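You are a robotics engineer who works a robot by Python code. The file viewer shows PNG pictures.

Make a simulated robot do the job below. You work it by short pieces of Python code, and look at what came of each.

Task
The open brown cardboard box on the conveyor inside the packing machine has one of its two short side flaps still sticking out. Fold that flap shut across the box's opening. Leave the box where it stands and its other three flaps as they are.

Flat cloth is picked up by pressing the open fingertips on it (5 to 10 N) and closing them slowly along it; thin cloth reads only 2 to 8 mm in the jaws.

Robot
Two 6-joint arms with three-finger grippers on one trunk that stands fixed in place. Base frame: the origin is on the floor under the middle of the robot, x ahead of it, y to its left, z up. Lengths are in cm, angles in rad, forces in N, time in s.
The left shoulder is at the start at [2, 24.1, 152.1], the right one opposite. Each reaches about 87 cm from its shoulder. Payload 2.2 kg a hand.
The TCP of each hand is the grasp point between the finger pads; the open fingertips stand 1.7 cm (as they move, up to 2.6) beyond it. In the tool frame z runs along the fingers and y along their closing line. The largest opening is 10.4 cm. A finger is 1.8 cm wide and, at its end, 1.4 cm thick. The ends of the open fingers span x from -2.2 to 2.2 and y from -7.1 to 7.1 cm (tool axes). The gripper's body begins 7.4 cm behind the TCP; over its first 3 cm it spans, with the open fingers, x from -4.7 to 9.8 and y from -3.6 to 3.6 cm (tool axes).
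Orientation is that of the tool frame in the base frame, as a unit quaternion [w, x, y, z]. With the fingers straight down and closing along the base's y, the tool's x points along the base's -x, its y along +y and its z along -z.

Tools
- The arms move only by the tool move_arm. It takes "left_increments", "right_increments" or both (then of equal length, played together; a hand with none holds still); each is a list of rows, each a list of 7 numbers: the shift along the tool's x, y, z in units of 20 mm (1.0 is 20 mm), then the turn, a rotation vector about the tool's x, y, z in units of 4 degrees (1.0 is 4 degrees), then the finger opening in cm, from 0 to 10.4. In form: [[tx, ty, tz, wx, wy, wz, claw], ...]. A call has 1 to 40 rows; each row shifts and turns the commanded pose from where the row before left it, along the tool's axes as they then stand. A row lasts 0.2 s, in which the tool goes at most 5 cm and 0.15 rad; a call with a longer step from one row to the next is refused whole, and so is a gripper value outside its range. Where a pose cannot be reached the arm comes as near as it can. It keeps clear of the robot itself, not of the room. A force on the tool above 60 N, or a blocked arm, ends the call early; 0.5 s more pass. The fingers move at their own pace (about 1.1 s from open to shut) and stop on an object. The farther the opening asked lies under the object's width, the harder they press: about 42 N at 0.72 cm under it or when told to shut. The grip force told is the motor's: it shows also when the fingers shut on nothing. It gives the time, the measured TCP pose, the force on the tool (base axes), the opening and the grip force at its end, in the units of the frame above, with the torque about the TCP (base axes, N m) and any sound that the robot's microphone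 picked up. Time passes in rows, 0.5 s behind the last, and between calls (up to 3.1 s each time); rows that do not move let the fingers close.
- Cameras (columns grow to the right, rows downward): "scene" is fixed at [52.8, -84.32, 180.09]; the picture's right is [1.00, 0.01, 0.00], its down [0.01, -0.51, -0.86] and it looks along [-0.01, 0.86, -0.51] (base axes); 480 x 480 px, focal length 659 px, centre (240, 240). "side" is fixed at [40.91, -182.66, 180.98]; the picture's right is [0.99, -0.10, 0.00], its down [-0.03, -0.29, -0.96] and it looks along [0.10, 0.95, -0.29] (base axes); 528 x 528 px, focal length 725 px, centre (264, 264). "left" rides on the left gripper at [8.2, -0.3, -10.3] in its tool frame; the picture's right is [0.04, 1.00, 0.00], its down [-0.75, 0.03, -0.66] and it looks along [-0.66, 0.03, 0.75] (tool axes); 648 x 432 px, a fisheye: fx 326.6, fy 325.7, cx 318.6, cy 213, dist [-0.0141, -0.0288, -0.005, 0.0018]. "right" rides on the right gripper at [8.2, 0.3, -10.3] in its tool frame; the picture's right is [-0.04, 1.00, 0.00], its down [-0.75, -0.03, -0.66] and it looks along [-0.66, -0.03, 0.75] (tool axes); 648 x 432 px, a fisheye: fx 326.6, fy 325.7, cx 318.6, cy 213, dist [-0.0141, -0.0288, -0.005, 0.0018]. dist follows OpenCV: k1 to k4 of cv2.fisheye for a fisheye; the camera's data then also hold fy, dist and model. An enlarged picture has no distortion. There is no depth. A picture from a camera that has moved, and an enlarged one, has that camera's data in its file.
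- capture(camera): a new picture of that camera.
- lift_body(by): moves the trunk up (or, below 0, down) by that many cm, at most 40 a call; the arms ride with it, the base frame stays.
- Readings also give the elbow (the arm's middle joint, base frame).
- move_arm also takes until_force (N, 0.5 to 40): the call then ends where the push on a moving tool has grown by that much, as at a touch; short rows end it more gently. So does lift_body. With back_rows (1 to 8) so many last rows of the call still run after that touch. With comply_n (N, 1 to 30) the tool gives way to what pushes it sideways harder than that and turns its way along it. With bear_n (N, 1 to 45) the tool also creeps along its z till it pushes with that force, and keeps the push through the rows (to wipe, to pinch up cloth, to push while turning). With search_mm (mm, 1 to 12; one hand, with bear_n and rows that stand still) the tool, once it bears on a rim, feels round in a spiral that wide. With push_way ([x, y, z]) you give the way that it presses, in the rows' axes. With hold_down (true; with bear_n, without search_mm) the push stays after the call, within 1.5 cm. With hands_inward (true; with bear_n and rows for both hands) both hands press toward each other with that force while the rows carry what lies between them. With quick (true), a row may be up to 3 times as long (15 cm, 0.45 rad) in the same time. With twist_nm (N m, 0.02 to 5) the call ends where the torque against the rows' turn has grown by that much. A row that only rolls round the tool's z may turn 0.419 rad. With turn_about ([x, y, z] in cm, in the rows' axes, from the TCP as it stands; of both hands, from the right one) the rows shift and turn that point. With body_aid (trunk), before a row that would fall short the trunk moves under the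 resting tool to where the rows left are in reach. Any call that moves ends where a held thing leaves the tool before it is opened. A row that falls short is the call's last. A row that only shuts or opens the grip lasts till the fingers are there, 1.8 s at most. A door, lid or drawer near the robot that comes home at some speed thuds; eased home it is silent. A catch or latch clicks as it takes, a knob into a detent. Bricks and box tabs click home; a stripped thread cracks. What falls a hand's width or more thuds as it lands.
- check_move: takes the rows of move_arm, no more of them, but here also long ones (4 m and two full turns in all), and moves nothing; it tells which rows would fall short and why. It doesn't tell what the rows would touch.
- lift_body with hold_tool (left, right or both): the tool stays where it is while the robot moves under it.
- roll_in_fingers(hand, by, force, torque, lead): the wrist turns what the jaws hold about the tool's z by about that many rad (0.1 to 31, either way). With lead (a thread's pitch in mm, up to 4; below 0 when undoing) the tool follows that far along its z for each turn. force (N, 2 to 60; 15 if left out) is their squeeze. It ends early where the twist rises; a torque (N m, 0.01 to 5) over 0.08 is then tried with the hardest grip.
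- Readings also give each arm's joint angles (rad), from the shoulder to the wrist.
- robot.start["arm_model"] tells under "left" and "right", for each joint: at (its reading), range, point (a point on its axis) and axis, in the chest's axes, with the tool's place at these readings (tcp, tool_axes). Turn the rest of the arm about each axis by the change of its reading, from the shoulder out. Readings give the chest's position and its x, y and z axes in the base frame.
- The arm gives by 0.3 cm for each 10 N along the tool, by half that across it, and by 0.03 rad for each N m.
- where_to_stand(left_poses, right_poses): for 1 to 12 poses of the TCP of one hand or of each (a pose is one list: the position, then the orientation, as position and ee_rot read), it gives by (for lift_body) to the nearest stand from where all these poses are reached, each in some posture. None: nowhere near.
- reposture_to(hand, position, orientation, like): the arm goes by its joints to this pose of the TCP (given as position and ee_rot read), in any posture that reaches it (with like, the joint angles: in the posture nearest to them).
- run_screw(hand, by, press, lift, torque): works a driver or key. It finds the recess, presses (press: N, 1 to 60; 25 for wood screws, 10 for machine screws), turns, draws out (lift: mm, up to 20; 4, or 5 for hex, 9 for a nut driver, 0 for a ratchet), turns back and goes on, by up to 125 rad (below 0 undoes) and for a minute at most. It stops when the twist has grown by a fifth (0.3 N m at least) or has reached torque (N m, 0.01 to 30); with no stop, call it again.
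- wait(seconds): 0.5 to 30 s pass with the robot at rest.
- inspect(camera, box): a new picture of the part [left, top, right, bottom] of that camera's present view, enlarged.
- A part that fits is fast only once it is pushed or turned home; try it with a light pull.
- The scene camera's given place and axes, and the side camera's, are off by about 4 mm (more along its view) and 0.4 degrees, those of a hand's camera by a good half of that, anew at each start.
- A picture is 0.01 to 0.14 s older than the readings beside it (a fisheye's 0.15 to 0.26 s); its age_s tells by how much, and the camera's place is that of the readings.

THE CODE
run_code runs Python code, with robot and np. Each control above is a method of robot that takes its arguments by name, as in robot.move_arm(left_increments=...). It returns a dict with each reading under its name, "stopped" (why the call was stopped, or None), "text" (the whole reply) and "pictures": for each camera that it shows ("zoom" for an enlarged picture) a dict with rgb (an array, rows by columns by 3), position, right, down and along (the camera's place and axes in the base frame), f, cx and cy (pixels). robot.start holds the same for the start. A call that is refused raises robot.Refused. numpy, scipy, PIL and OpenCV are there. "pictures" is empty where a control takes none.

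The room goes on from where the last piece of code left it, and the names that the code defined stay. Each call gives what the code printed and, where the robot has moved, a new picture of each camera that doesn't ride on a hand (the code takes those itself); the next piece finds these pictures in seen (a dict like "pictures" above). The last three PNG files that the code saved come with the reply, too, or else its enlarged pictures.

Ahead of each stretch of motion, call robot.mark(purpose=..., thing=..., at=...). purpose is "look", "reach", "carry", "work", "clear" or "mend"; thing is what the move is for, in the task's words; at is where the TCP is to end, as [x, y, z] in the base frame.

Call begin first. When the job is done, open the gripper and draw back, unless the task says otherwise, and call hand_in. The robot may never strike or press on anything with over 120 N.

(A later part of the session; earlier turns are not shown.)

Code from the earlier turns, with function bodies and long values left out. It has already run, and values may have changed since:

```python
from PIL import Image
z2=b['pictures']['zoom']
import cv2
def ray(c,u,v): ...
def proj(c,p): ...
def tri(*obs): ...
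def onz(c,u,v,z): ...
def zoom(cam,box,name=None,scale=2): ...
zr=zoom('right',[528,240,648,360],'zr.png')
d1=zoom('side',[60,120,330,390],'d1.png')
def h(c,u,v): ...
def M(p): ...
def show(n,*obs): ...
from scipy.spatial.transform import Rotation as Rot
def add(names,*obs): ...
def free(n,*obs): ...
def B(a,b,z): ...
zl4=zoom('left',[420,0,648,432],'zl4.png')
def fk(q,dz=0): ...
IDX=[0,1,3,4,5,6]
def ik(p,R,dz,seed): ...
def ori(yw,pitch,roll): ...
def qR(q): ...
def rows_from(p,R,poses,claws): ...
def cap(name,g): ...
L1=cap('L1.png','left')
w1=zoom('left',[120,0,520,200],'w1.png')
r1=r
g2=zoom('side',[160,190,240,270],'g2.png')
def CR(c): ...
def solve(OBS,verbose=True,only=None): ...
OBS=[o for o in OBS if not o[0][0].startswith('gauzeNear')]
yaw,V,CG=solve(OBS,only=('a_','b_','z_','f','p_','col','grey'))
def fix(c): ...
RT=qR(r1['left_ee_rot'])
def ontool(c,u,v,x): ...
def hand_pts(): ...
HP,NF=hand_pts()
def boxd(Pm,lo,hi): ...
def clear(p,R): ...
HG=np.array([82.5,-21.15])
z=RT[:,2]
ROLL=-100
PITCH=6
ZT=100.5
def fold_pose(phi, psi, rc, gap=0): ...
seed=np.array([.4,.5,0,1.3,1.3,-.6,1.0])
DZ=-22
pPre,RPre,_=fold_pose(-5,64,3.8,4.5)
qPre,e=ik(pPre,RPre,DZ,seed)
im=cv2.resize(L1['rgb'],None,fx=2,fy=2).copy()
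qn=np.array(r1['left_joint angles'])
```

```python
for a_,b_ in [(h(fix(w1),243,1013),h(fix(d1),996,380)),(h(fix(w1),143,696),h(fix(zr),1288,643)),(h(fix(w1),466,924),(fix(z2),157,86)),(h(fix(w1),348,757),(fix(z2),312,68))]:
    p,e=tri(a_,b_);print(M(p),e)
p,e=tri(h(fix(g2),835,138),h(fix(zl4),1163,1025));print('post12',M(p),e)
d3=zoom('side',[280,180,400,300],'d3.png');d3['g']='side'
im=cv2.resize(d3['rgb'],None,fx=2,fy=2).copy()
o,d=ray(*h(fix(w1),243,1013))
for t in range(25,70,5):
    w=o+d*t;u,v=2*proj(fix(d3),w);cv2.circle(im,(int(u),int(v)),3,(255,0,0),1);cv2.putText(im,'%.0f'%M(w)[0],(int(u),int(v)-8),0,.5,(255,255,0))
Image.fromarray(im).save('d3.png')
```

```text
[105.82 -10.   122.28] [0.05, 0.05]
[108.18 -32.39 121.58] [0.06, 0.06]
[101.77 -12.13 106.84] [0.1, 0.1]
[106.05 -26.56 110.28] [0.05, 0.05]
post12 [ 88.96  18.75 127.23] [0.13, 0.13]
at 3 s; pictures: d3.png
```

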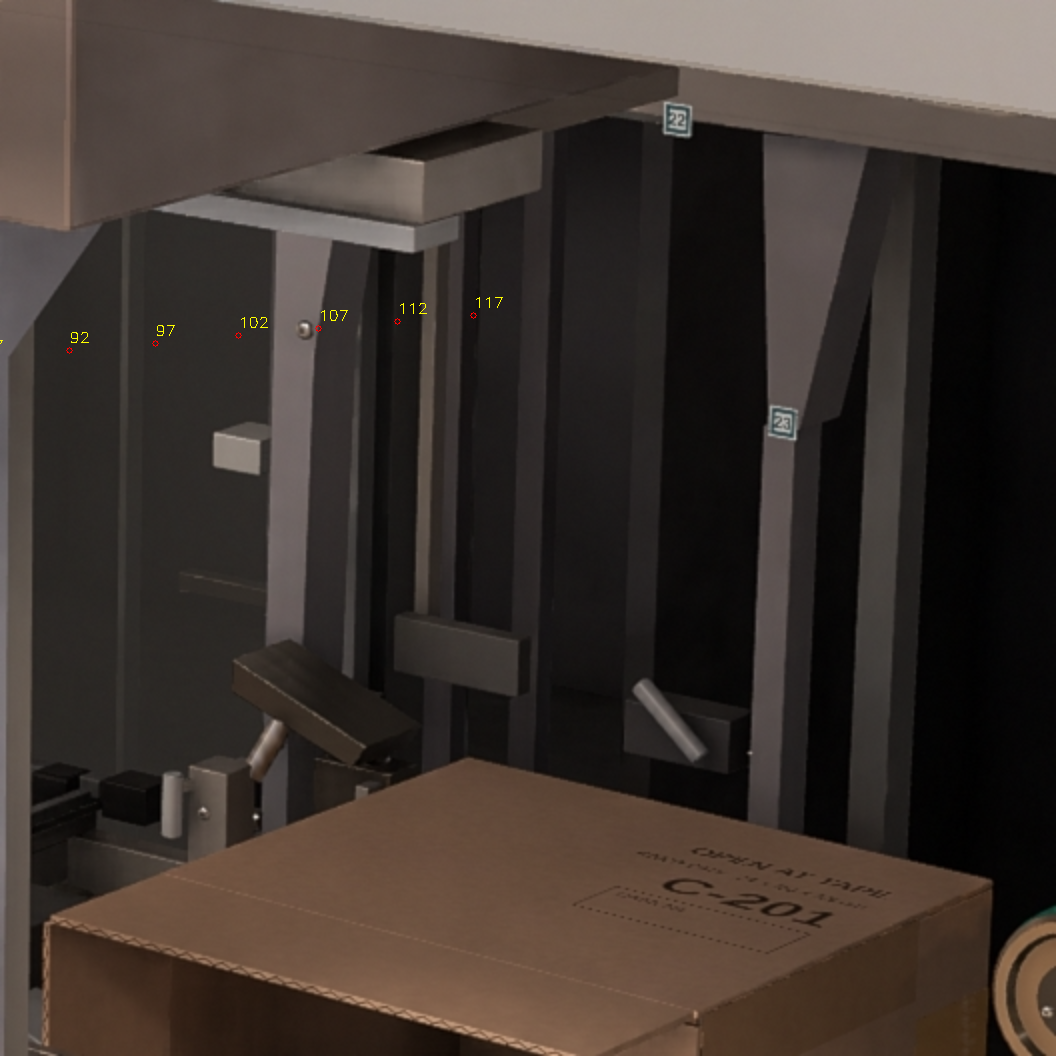

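```python
from scipy.spatial.transform import Slerp
def cur(r): return np.array(r['left_position']),qR(r['left_ee_rot'])
def line(pa,Ra,pb,Rb,n):
    sl=Slerp([0,1],Rot.from_matrix([Ra,Rb]));t=np.linspace(0,1,n+1)[1:];s=.5*t+.5*(3*t**2-2*t**3)
    return [(pa+(pb-pa)*k,sl(min(k,1)).as_matrix()) for k in s]
pc,Rc=cur(r1)
ps=line(pc,Rc,pPre+[0,0,22],RPre,9)
q=qn
for p,R in ps:
    q,e=ik(p,R,0,q);assert e<.05
rows=rows_from(pc,Rc,ps,[0]*9)
robot.mark(purpose='reach',thing='the short side flap that sticks out',at=[float(v) for v in pPre])
r=robot.move_arm(left_increments=rows);print(r['stopped'],r['left_position'],r['left_ft_force'],M(np.array(r['left_elbow'])))
if r['stopped'] is None and M(np.array(r['left_elbow']))[1]<27:
    r=robot.lift_body(by=-22);print(r['text'])
r2=r
L2=cap('L2.png','left')
w3=zoom('left',[200,0,440,200],'w3.png');w3['g']='left'
```

```text
None [64.46, 42.97, 122.65] [0.0, 0.8, -0.2] [ 39.59  21.86 125.74]
clock: 9.0
left_position: [64.44, 43.15, 100.61]
left_ee_rot: [-0.335, 0.474, -0.572, 0.58]
left_ft_force: [-0.4, 0.1, -0.3]
left_ft_torque: [-0.03, -0.01, -0.04]
left_width: 0.0
left_grasp_force: 32.7
left_joint angles: [0.312, 0.602, 0.0, 1.279, 1.861, -0.539, 0.442]
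left_elbow: [13.44, 43.49, 104.01]
right_position: [51.6, -24.06, 89.87]
right_ee_rot: [0.0, 0.0, 1.0, 0.0]
right_ft_force: [0.6, -0.9, -0.6]
right_ft_torque: [-0.03, 0.0, 0.0]
right_width: 10.36
right_grasp_force: 0.1
right_joint angles: [0.506, 0.0, 0.0, 1.497, -0.002, -1.981, 0.0]
right_elbow: [21.21, -24.15, 101.0]
trunk travel left (down, up): [-49.3, 24.9]
chest position: [0.64, -0.01, 130.06]
chest axes: [[0.9998, 0.0, -0.0217], [0.0, 1.0, -0.0001], [0.0217, 0.0001, 0.9998]]
at 9 s; pictures: scene, side, L2.png, w3.png
```

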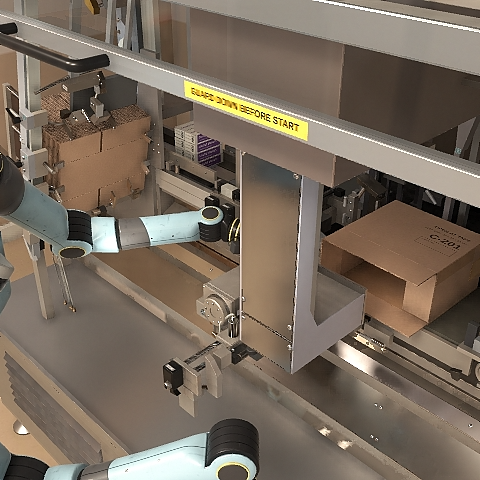

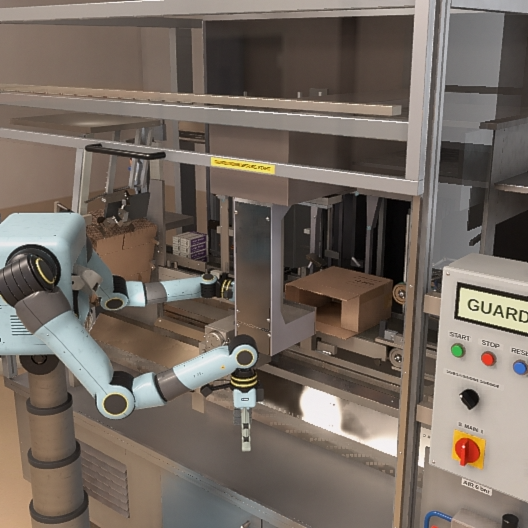

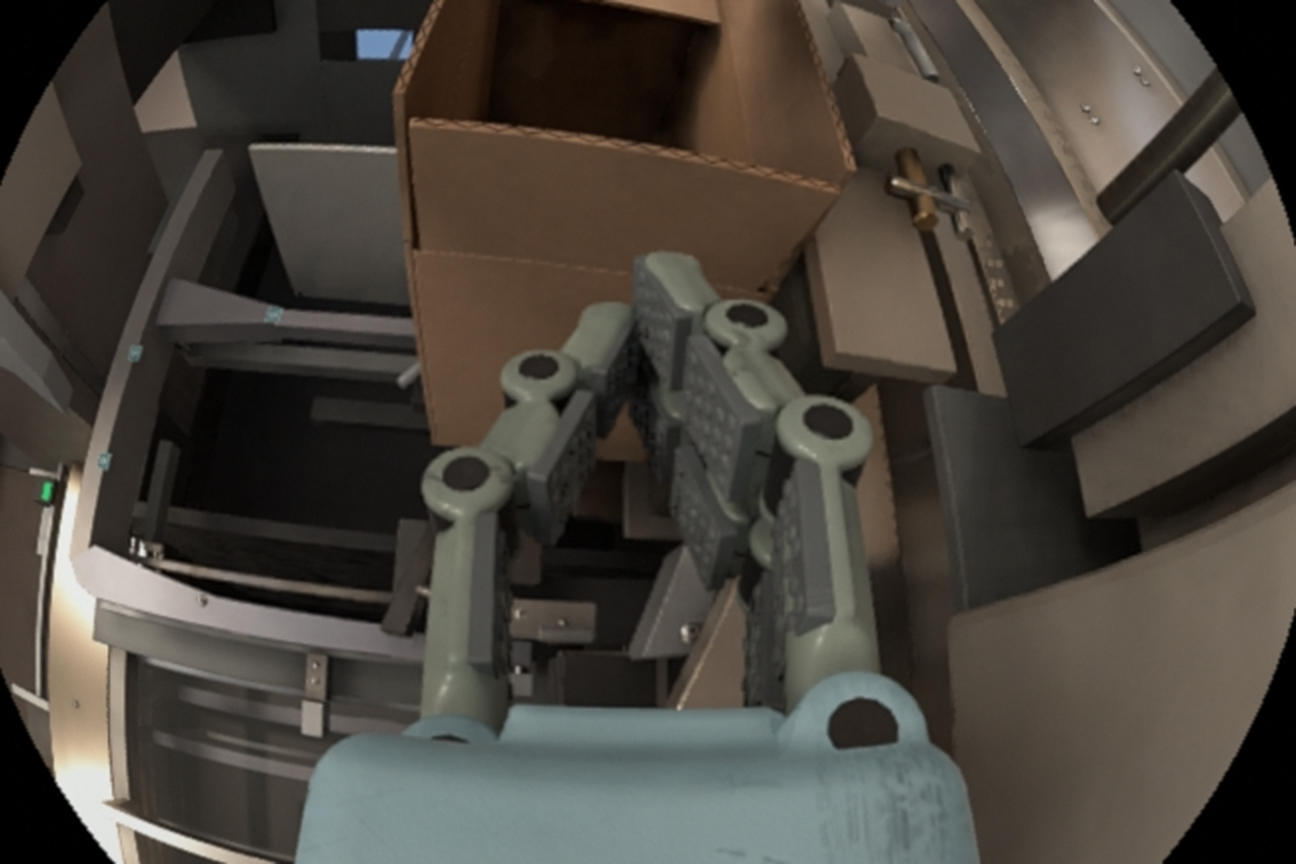

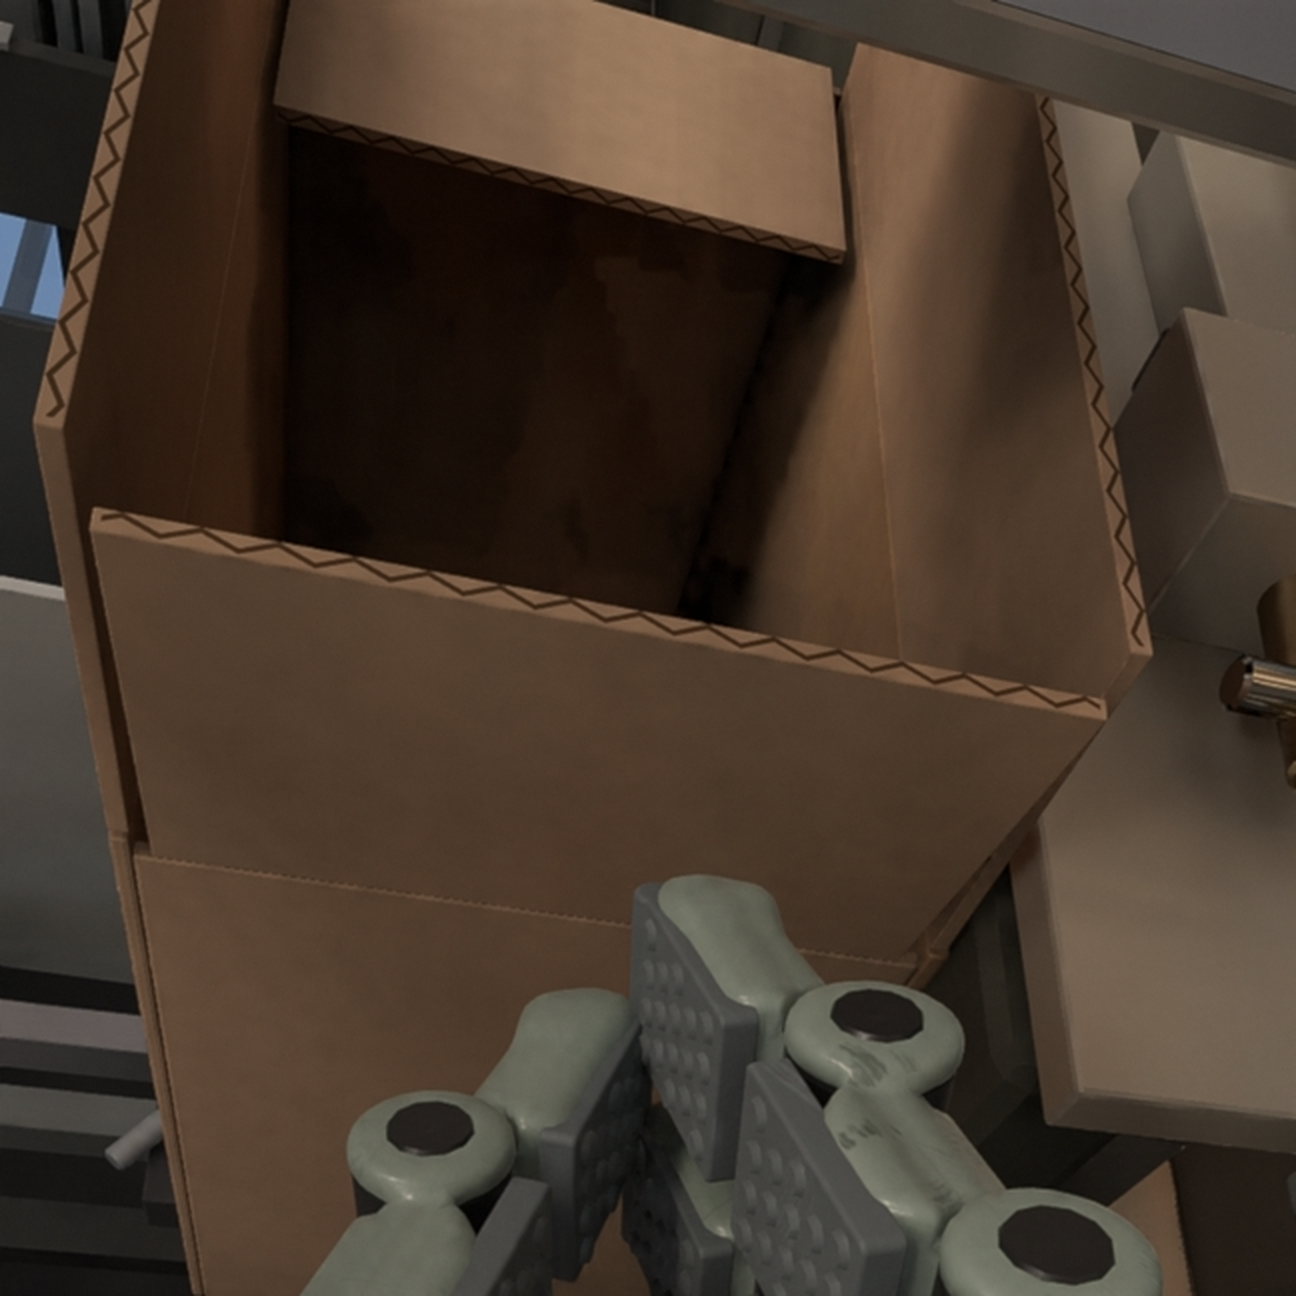

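```python
add(('f_a','f_b','f_z1'),h(w3,92,528))
add(('f_a','f_b','f_z0'),h(w3,1104,719))
add(('fh_a','fh_b','f_z1'),h(w3,149,857))
add(('fh_a','fh_b','f_z0'),h(w3,905,963))
add(('a_tip','b_far','z_toptip'),h(w3,34,423))
add(('a_tip','b_far','z_bottip'),h(w3,1143,654))
add(('a_h','b_far','z_top'),h(w3,108,832))
add(('a_h','b_far','z_bot'),h(w3,943,957))
add(('a_shut','b_shut','z_bot2'),h(w3,846,251))
add(('a_shut','b_shut','f_z1'),h(w3,275,104))
add(('a_shut0','b_shut0','z_bot2'),h(w3,831,69),h(w1,612,262))
add(('a_back','b_far','z_top'),h(L2,432,445))
yaw,V,CG=solve(OBS,only=('a_','b_','z_','f','p_','col'))
ang=yaw
nv=np.array([np.cos(ang),np.sin(ang),0]);bv=np.array([-np.sin(ang),np.cos(ang),0])
for z in (96,100,103): print(2*proj(fix(w3),B(V['p_a'],V['col_bf'],z)))
```

```text
cost 36.331935917313785 yaw 43.735199388844855 0.15776145246472717
a_tip=76.08±0.1; b_near=-45.30±0.2; z_toptip=107.01±0.1; z_bottip=94.37±0.1; a_h=82.67±0.1; z_bot=94.12±0.1; z_top=107.02±0.1; a_shut=82.72±0.1; b_shut=-39.10±0.3; z_bot2=94.61±0.1; b_far=-21.35±0.2; a_back=102.10±0.2; col_a=50.59±0.3; col_bn=-36.88±0.2; col_z0=94.87±0.2; col_bf=-23.00±0.2; p_a=71.86±0.1; p_z=103.80±0.2; col_z0b=94.89±0.2; f_a=76.65±0.1; f_b=-20.73±0.2; f_z1=106.45±0.1; f_z0=94.63±0.1; fh_a=82.73±0.1; fh_b=-21.18±0.2; a_shut0=82.57±0.2; b_shut0=-45.25±0.3; 
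('a_h', 'b_near', 'z_bot') [1.6, 0.4, 2.1]
[1214.87  147.72]
[821.39  34.47]
[488.98 -61.21]
at 9 s; pictures: none, as the robot has not moved
```

```python
HG=np.array([82.75,-21.38]);ZT=100.25
pc,Rc=cur(r2)
keys=[(-5,66,3.8),(3,66.5,3.8),(11,67,3.8),(19,67,3.9),(27,67,4.0),(35,67,4.2),(42,67,4.35),(49,67,4.55),(55,67,4.7),(60,67,4.8)]
arc=[fold_pose(*k)[:2] for k in keys]
ps=[(pc+(arc[0][0]-pc)*s,Slerp([0,1],Rot.from_matrix([Rc,arc[0][1]]))(s).as_matrix()) for s in (.2,.45,.68,.86)]+arc
print(np.min([clear(*p) for p in ps],axis=0))
rows=rows_from(pc,Rc,ps,[0]*len(ps))
print(robot.check_move(left_increments=rows)['text'])
robot.mark(purpose='work',thing='the short side flap that sticks out',at=[float(v) for v in fold_pose(92,67,5.0)[0]])
r3=robot.move_arm(left_increments=rows,until_force=8);print(r3['text']);print('planned',ps[-1][0])
L3=cap('L3.png','left')
w4=zoom('left',[160,20,480,300],'w4.png');w4['g']='left'
z3=zoom('scene',[300,180,480,360],'z3.png');z3['g']='scene'
```

```text
[1.67 2.19 2.38 3.56]
every row is in reach
clock: 14.0
left_position: [72.73, 36.01, 100.45]
left_ee_rot: [-0.321, 0.462, -0.581, 0.588]
left_ft_force: [0.6, -0.4, 0.3]
left_ft_torque: [0.0, 0.0, 0.01]
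left_width: 0.0
left_grasp_force: 33.6
left_joint angles: [0.59, 0.379, 0.0, 0.988, 1.682, -0.616, 0.351]
left_elbow: [22.11, 36.57, 104.8]
right_position: [51.55, -24.12, 89.79]
right_ee_rot: [0.0, 0.0, 1.0, 0.0]
right_ft_force: [0.0, -0.7, 0.3]
right_ft_torque: [0.0, -0.02, -0.01]
right_width: 10.36
right_grasp_force: 0.1
right_joint angles: [0.504, 0.0, 0.0, 1.496, -0.002, -1.981, 0.0]
right_elbow: [21.21, -24.15, 101.0]
left joints allow a turn about the tool's z of: [3.316, -2.618]
trunk travel left (down, up): [-49.3, 24.9]
chest position: [0.65, -0.01, 130.05]
chest axes: [[0.9998, 0.0, -0.0218], [0.0, 1.0, -0.0001], [0.0218, 0.0001, 0.9998]]
planned [ 72.53  36.07 100.45]
at 14 s; pictures: scene, side, L3.png, w4.png, z3.png
```

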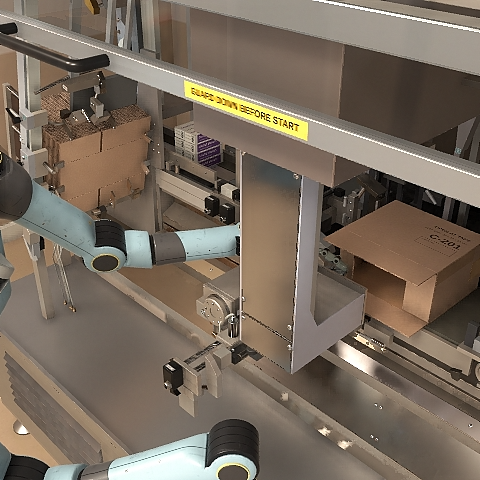

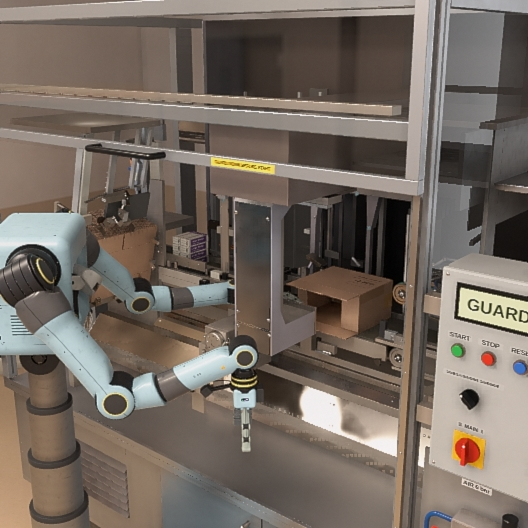

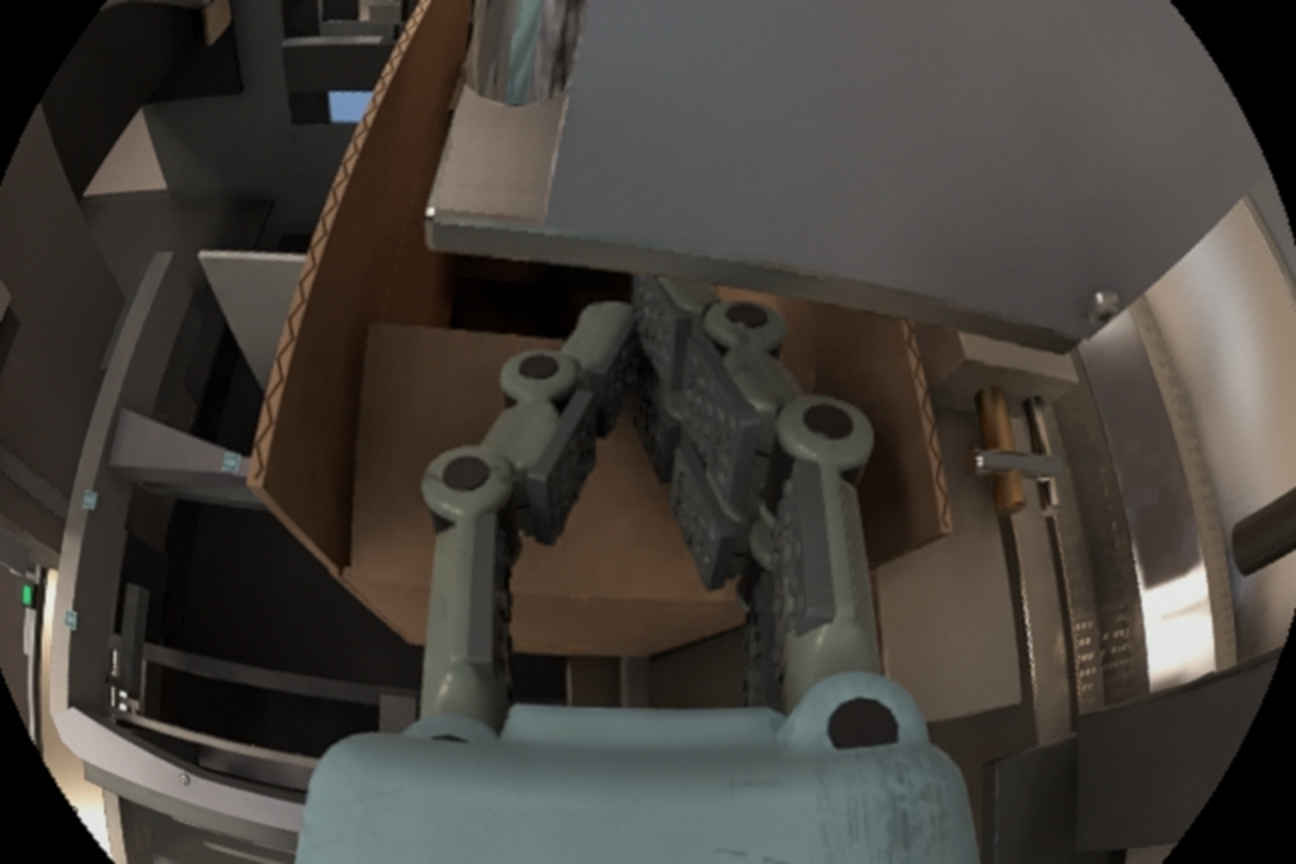

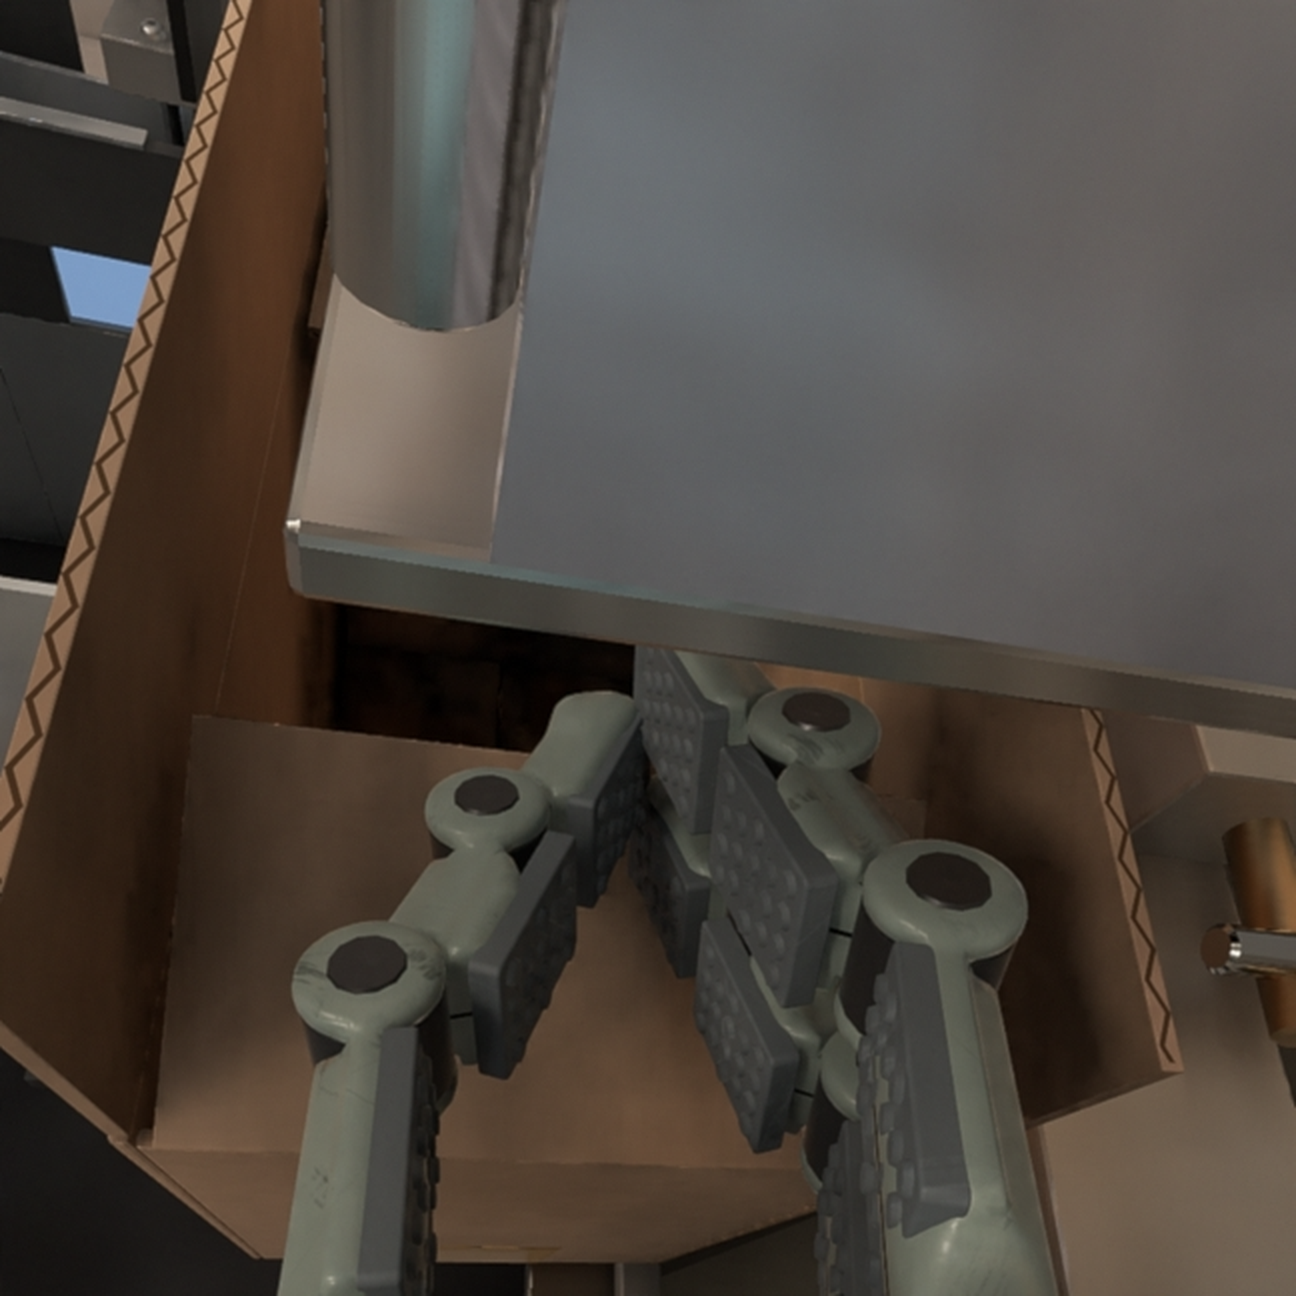

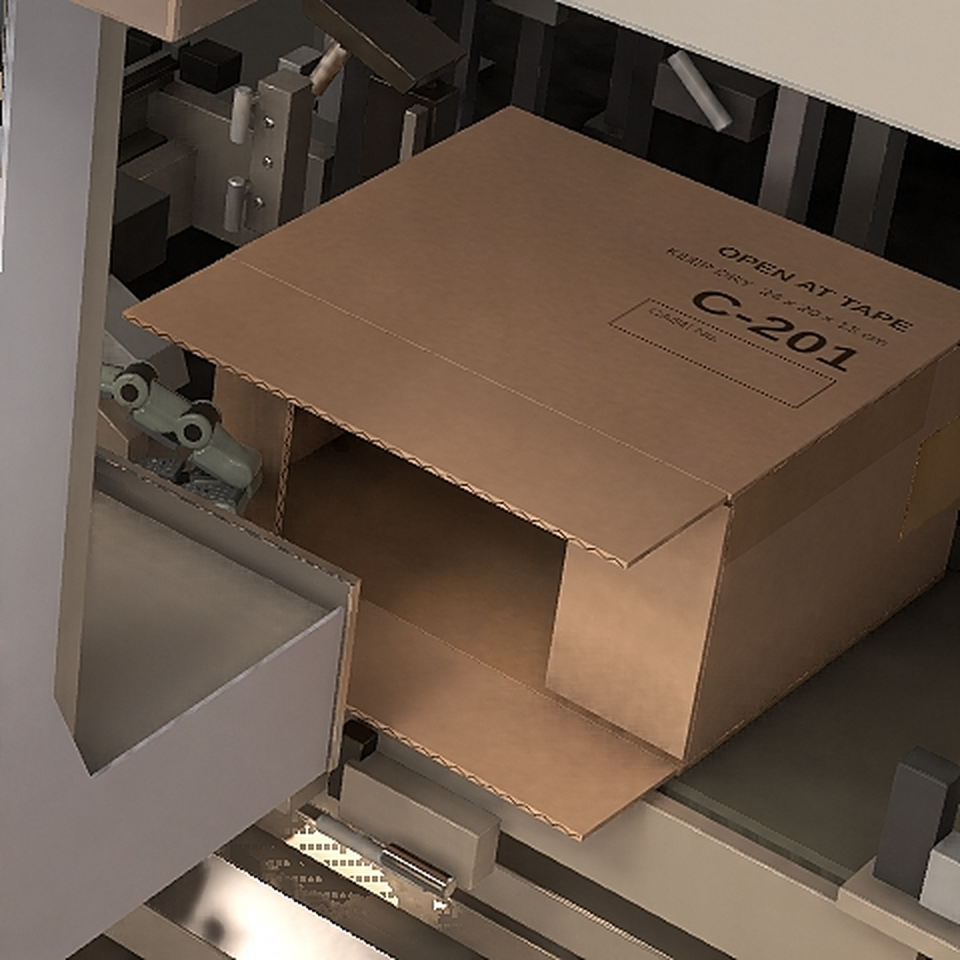

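```python
def flap_pt(phi,z,r=6.1,side=.17):
    f=np.radians(phi);return B(*HG,z)+B(-np.cos(f),-np.sin(f),0)*r+B(-np.sin(f),np.cos(f),0)*side
for phi in (50,55,60,65,70,75,80,85,90,95,100):
    print(phi,2*proj(fix(w4),flap_pt(phi,V['f_z1'])),2*proj(fix(w4),flap_pt(phi,V['f_z0'])),2*proj(fix(z3),flap_pt(phi,100)))
print('hinge',2*proj(fix(w4),flap_pt(60,V['f_z1'],0)),2*proj(fix(z3),flap_pt(60,100,0)))
print('pusher',2*proj(fix(w4),B(V['p_a'],V['col_bf'],V['p_z'])))
print(clear(*cur(r3)))
```

```text
50 [173.52 739.44] [984.85 829.7 ] [237.24 478.69]
55 [183.3  734.86] [968.1  823.04] [250.14 478.22]
60 [192.25 733.9 ] [951.82 819.54] [262.74 477.12]
65 [200.36 736.19] [936.12 818.95] [274.93 475.4 ]
70 [207.66 741.39] [921.06 821.01] [286.62 473.08]
75 [214.17 749.18] [906.7  825.51] [297.71 470.18]
80 [219.94 759.26] [893.07 832.19] [308.11 466.72]
85 [224.99 771.37] [880.2  840.86] [317.74 462.74]
90 [229.36 785.27] [868.1  851.32] [326.51 458.27]
95 [233.09 800.76] [856.78 863.38] [334.37 453.35]
100 [236.2  817.65] [846.23 876.9 ] [341.26 448.03]
hinge [ 161.88 1153.21] [209.88 398.88]
pusher [342.75 606.48]
[1.84 2.19 2.33 3.66]
at 14 s; pictures: none, as the robot has not moved
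```

```python
pcmd,Rcmd=ps[-1]
ps=[fold_pose(*k)[:2] for k in [(65,67,4.9),(71,67,5.0),(77,67,5.05),(82,67,5.05),(85,67,5.05)]]
print(np.min([clear(*p) for p in ps],axis=0))
rows=rows_from(pcmd,Rcmd,ps,[0]*len(ps))
r4=robot.move_arm(left_increments=rows,until_force=5);print(r4['text']);print('planned',ps[-1][0])
w5=zoom('left',[160,20,480,300],'w5.png');w5['g']='left'
z4=zoom('scene',[300,180,480,360],'z4.png');z4['g']='scene'
z5=zoom('side',[275,265,345,335],'z5.png');z5['g']='side'
for phi in (80,85,90,95,100,105):
    print(phi,2*proj(fix(w5),flap_pt(phi,V['f_z1'])),2*proj(fix(w5),flap_pt(phi,V['f_z0'])),2*proj(fix(z4),flap_pt(phi,100)),2*proj(fix(z5),flap_pt(phi,100)))
```

```text
[1.96 2.12 2.25 2.37]
clock: 15.5
left_position: [74.63, 36.53, 100.42]
left_ee_rot: [-0.321, 0.462, -0.581, 0.588]
left_ft_force: [-0.4, 0.2, -0.9]
left_ft_torque: [0.02, -0.04, 0.02]
left_width: 0.0
left_grasp_force: 33.0
left_joint angles: [0.686, 0.365, 0.0, 0.833, 1.738, -0.644, 0.241]
left_elbow: [24.96, 36.44, 106.78]
right_position: [51.55, -24.11, 89.79]
right_ee_rot: [0.0, 0.0, 1.0, 0.0]
right_ft_force: [0.0, 0.4, 0.4]
right_ft_torque: [-0.02, 0.01, 0.0]
right_width: 10.36
right_grasp_force: 0.0
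right_joint angles: [0.504, 0.0, 0.0, 1.496, -0.002, -1.979, 0.0]
right_elbow: [21.21, -24.15, 101.0]
left joints allow a turn about the tool's z of: [3.142, -2.793]
trunk travel left (down, up): [-49.3, 24.9]
chest position: [0.66, -0.01, 130.05]
chest axes: [[0.9998, 0.0, -0.0218], [0.0, 1.0, -0.0001], [0.0218, 0.0001, 0.9998]]
planned [ 74.6   36.71 100.45]
80 [186.4  752.04] [946.88 835.04] [308.11 466.72] [532.24 593.31]
85 [193.28 766.11] [930.94 844.68] [317.74 462.74] [550.07 587.89]
90 [199.24 782.08] [916.07 856.28] [326.51 458.27] [566.29 581.94]
95 [204.34 799.72] [902.26 869.6 ] [334.37 453.35] [580.78 575.52]
100 [208.63 818.81] [889.48 884.48] [341.26 448.03] [593.44 568.67]
105 [212.17 839.19] [877.71 900.75] [347.12 442.35] [604.17 561.45]
at 15 s; pictures: scene, side, w5.png, z4.png, z5.png
```

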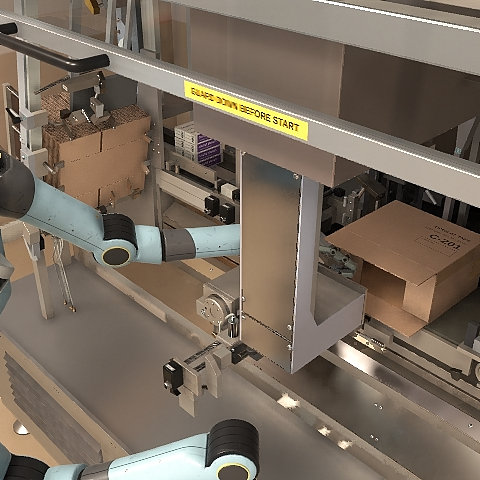

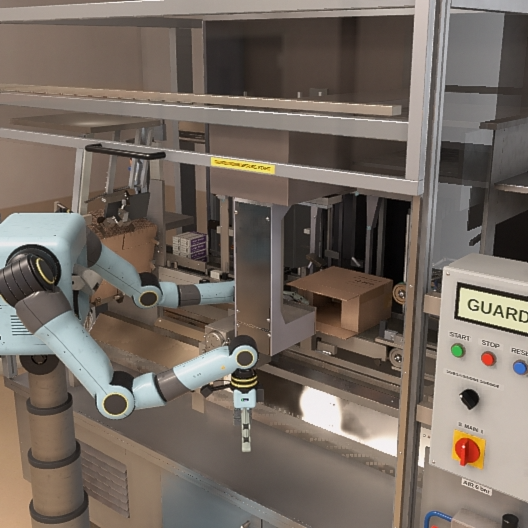

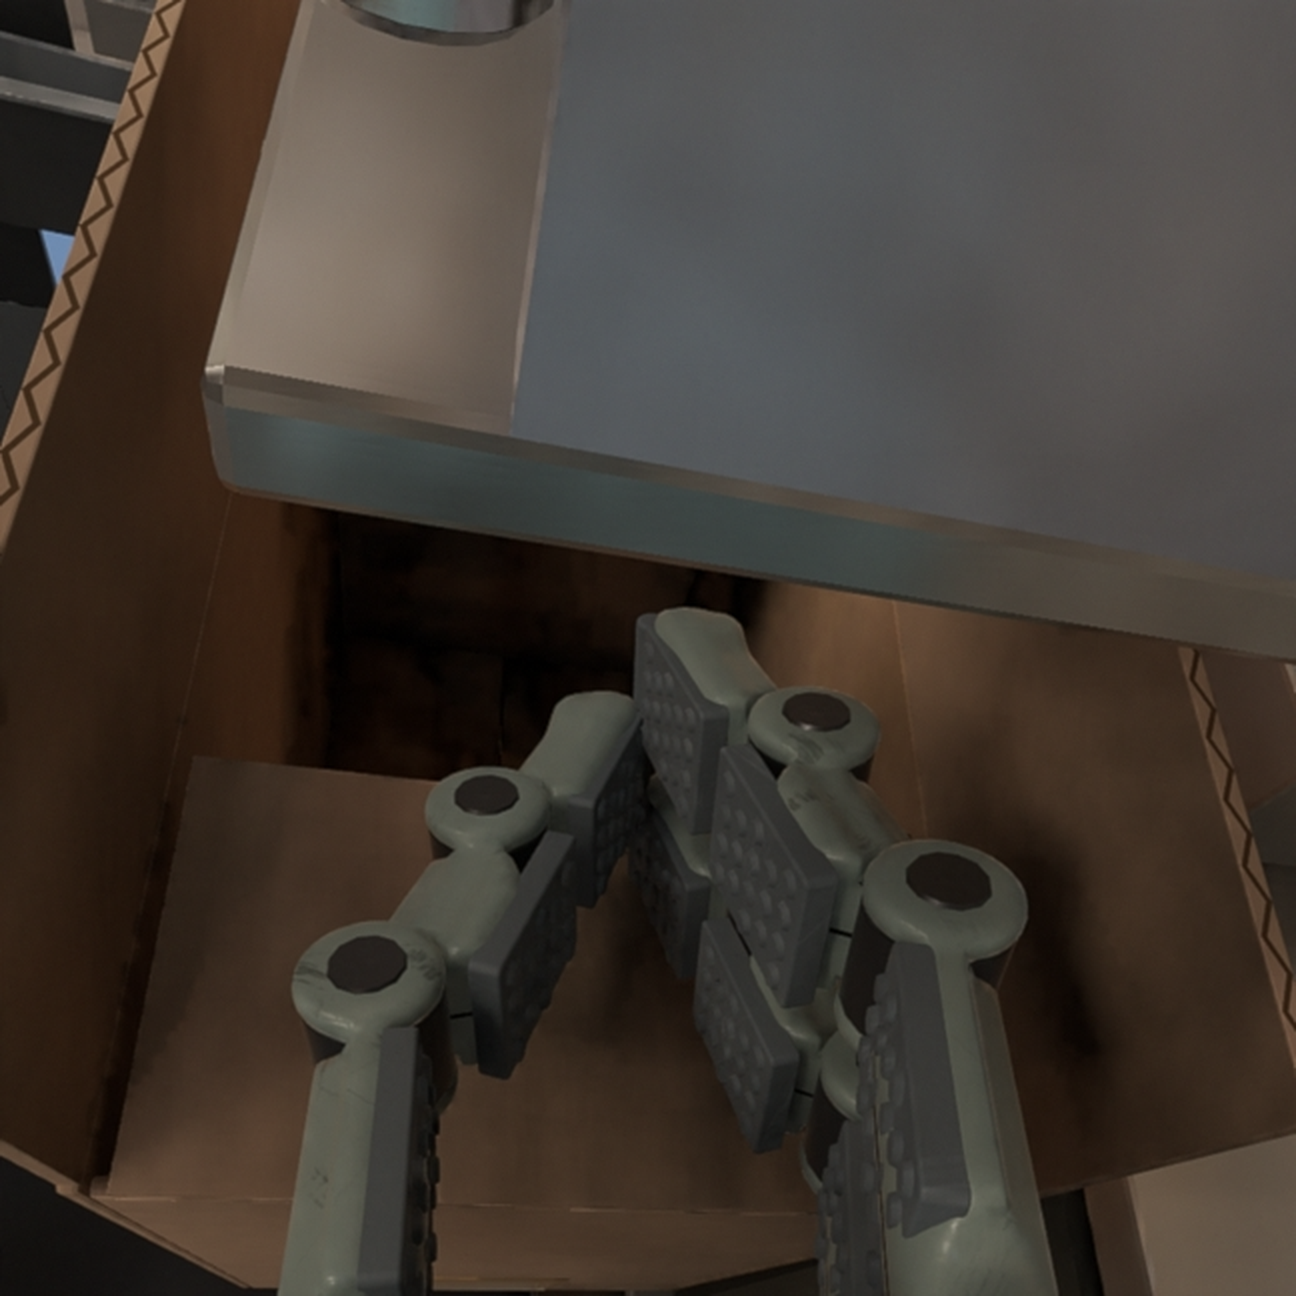

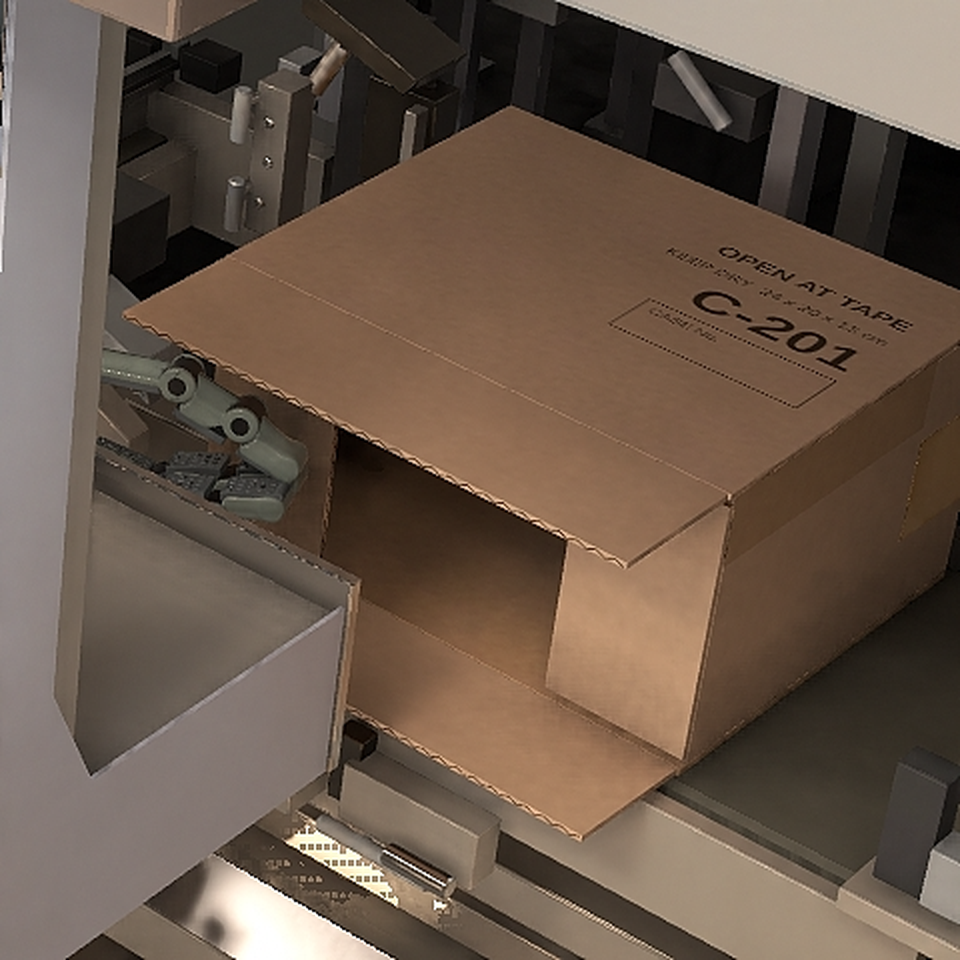

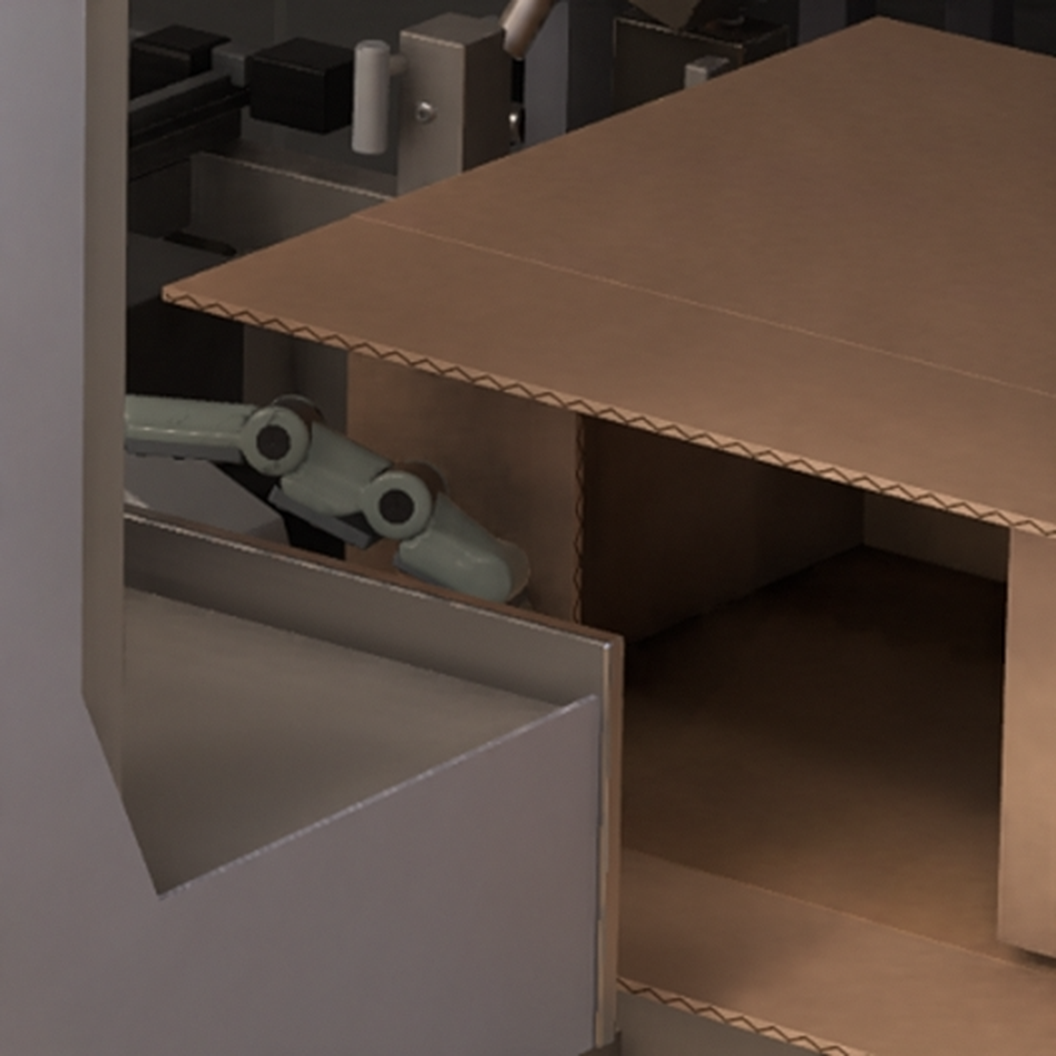

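```python
pcmd,Rcmd=ps[-1]
pOut=B(70,-9,107)
robot.mark(purpose='clear',thing='the folded short side flap',at=[float(v) for v in pOut])
back=-Rcmd[:,2]*4.0-nv*0.3
ps=[(pcmd+back*s,Rcmd) for s in (.15,.4,.7,1)]
print(np.min([clear(*p) for p in ps],axis=0))
r5=robot.move_arm(left_increments=rows_from(pcmd,Rcmd,ps,[0]*4));print(r5['stopped'],r5['left_position'],r5['left_ft_force'])
w6=zoom('left',[160,20,480,300],'w6.png');w6['g']='left'
z6=zoom('scene',[300,180,480,360],'z6.png');z6['g']='scene'
z7=zoom('side',[275,265,345,335],'z7.png');z7['g']='side'
```

```text
[2.51 2.04 2.35 2.36]
None [70.92, 37.98, 100.81] [0.2, -0.5, -0.1]
at 17 s; pictures: scene, side, w6.png, z6.png, z7.png
```

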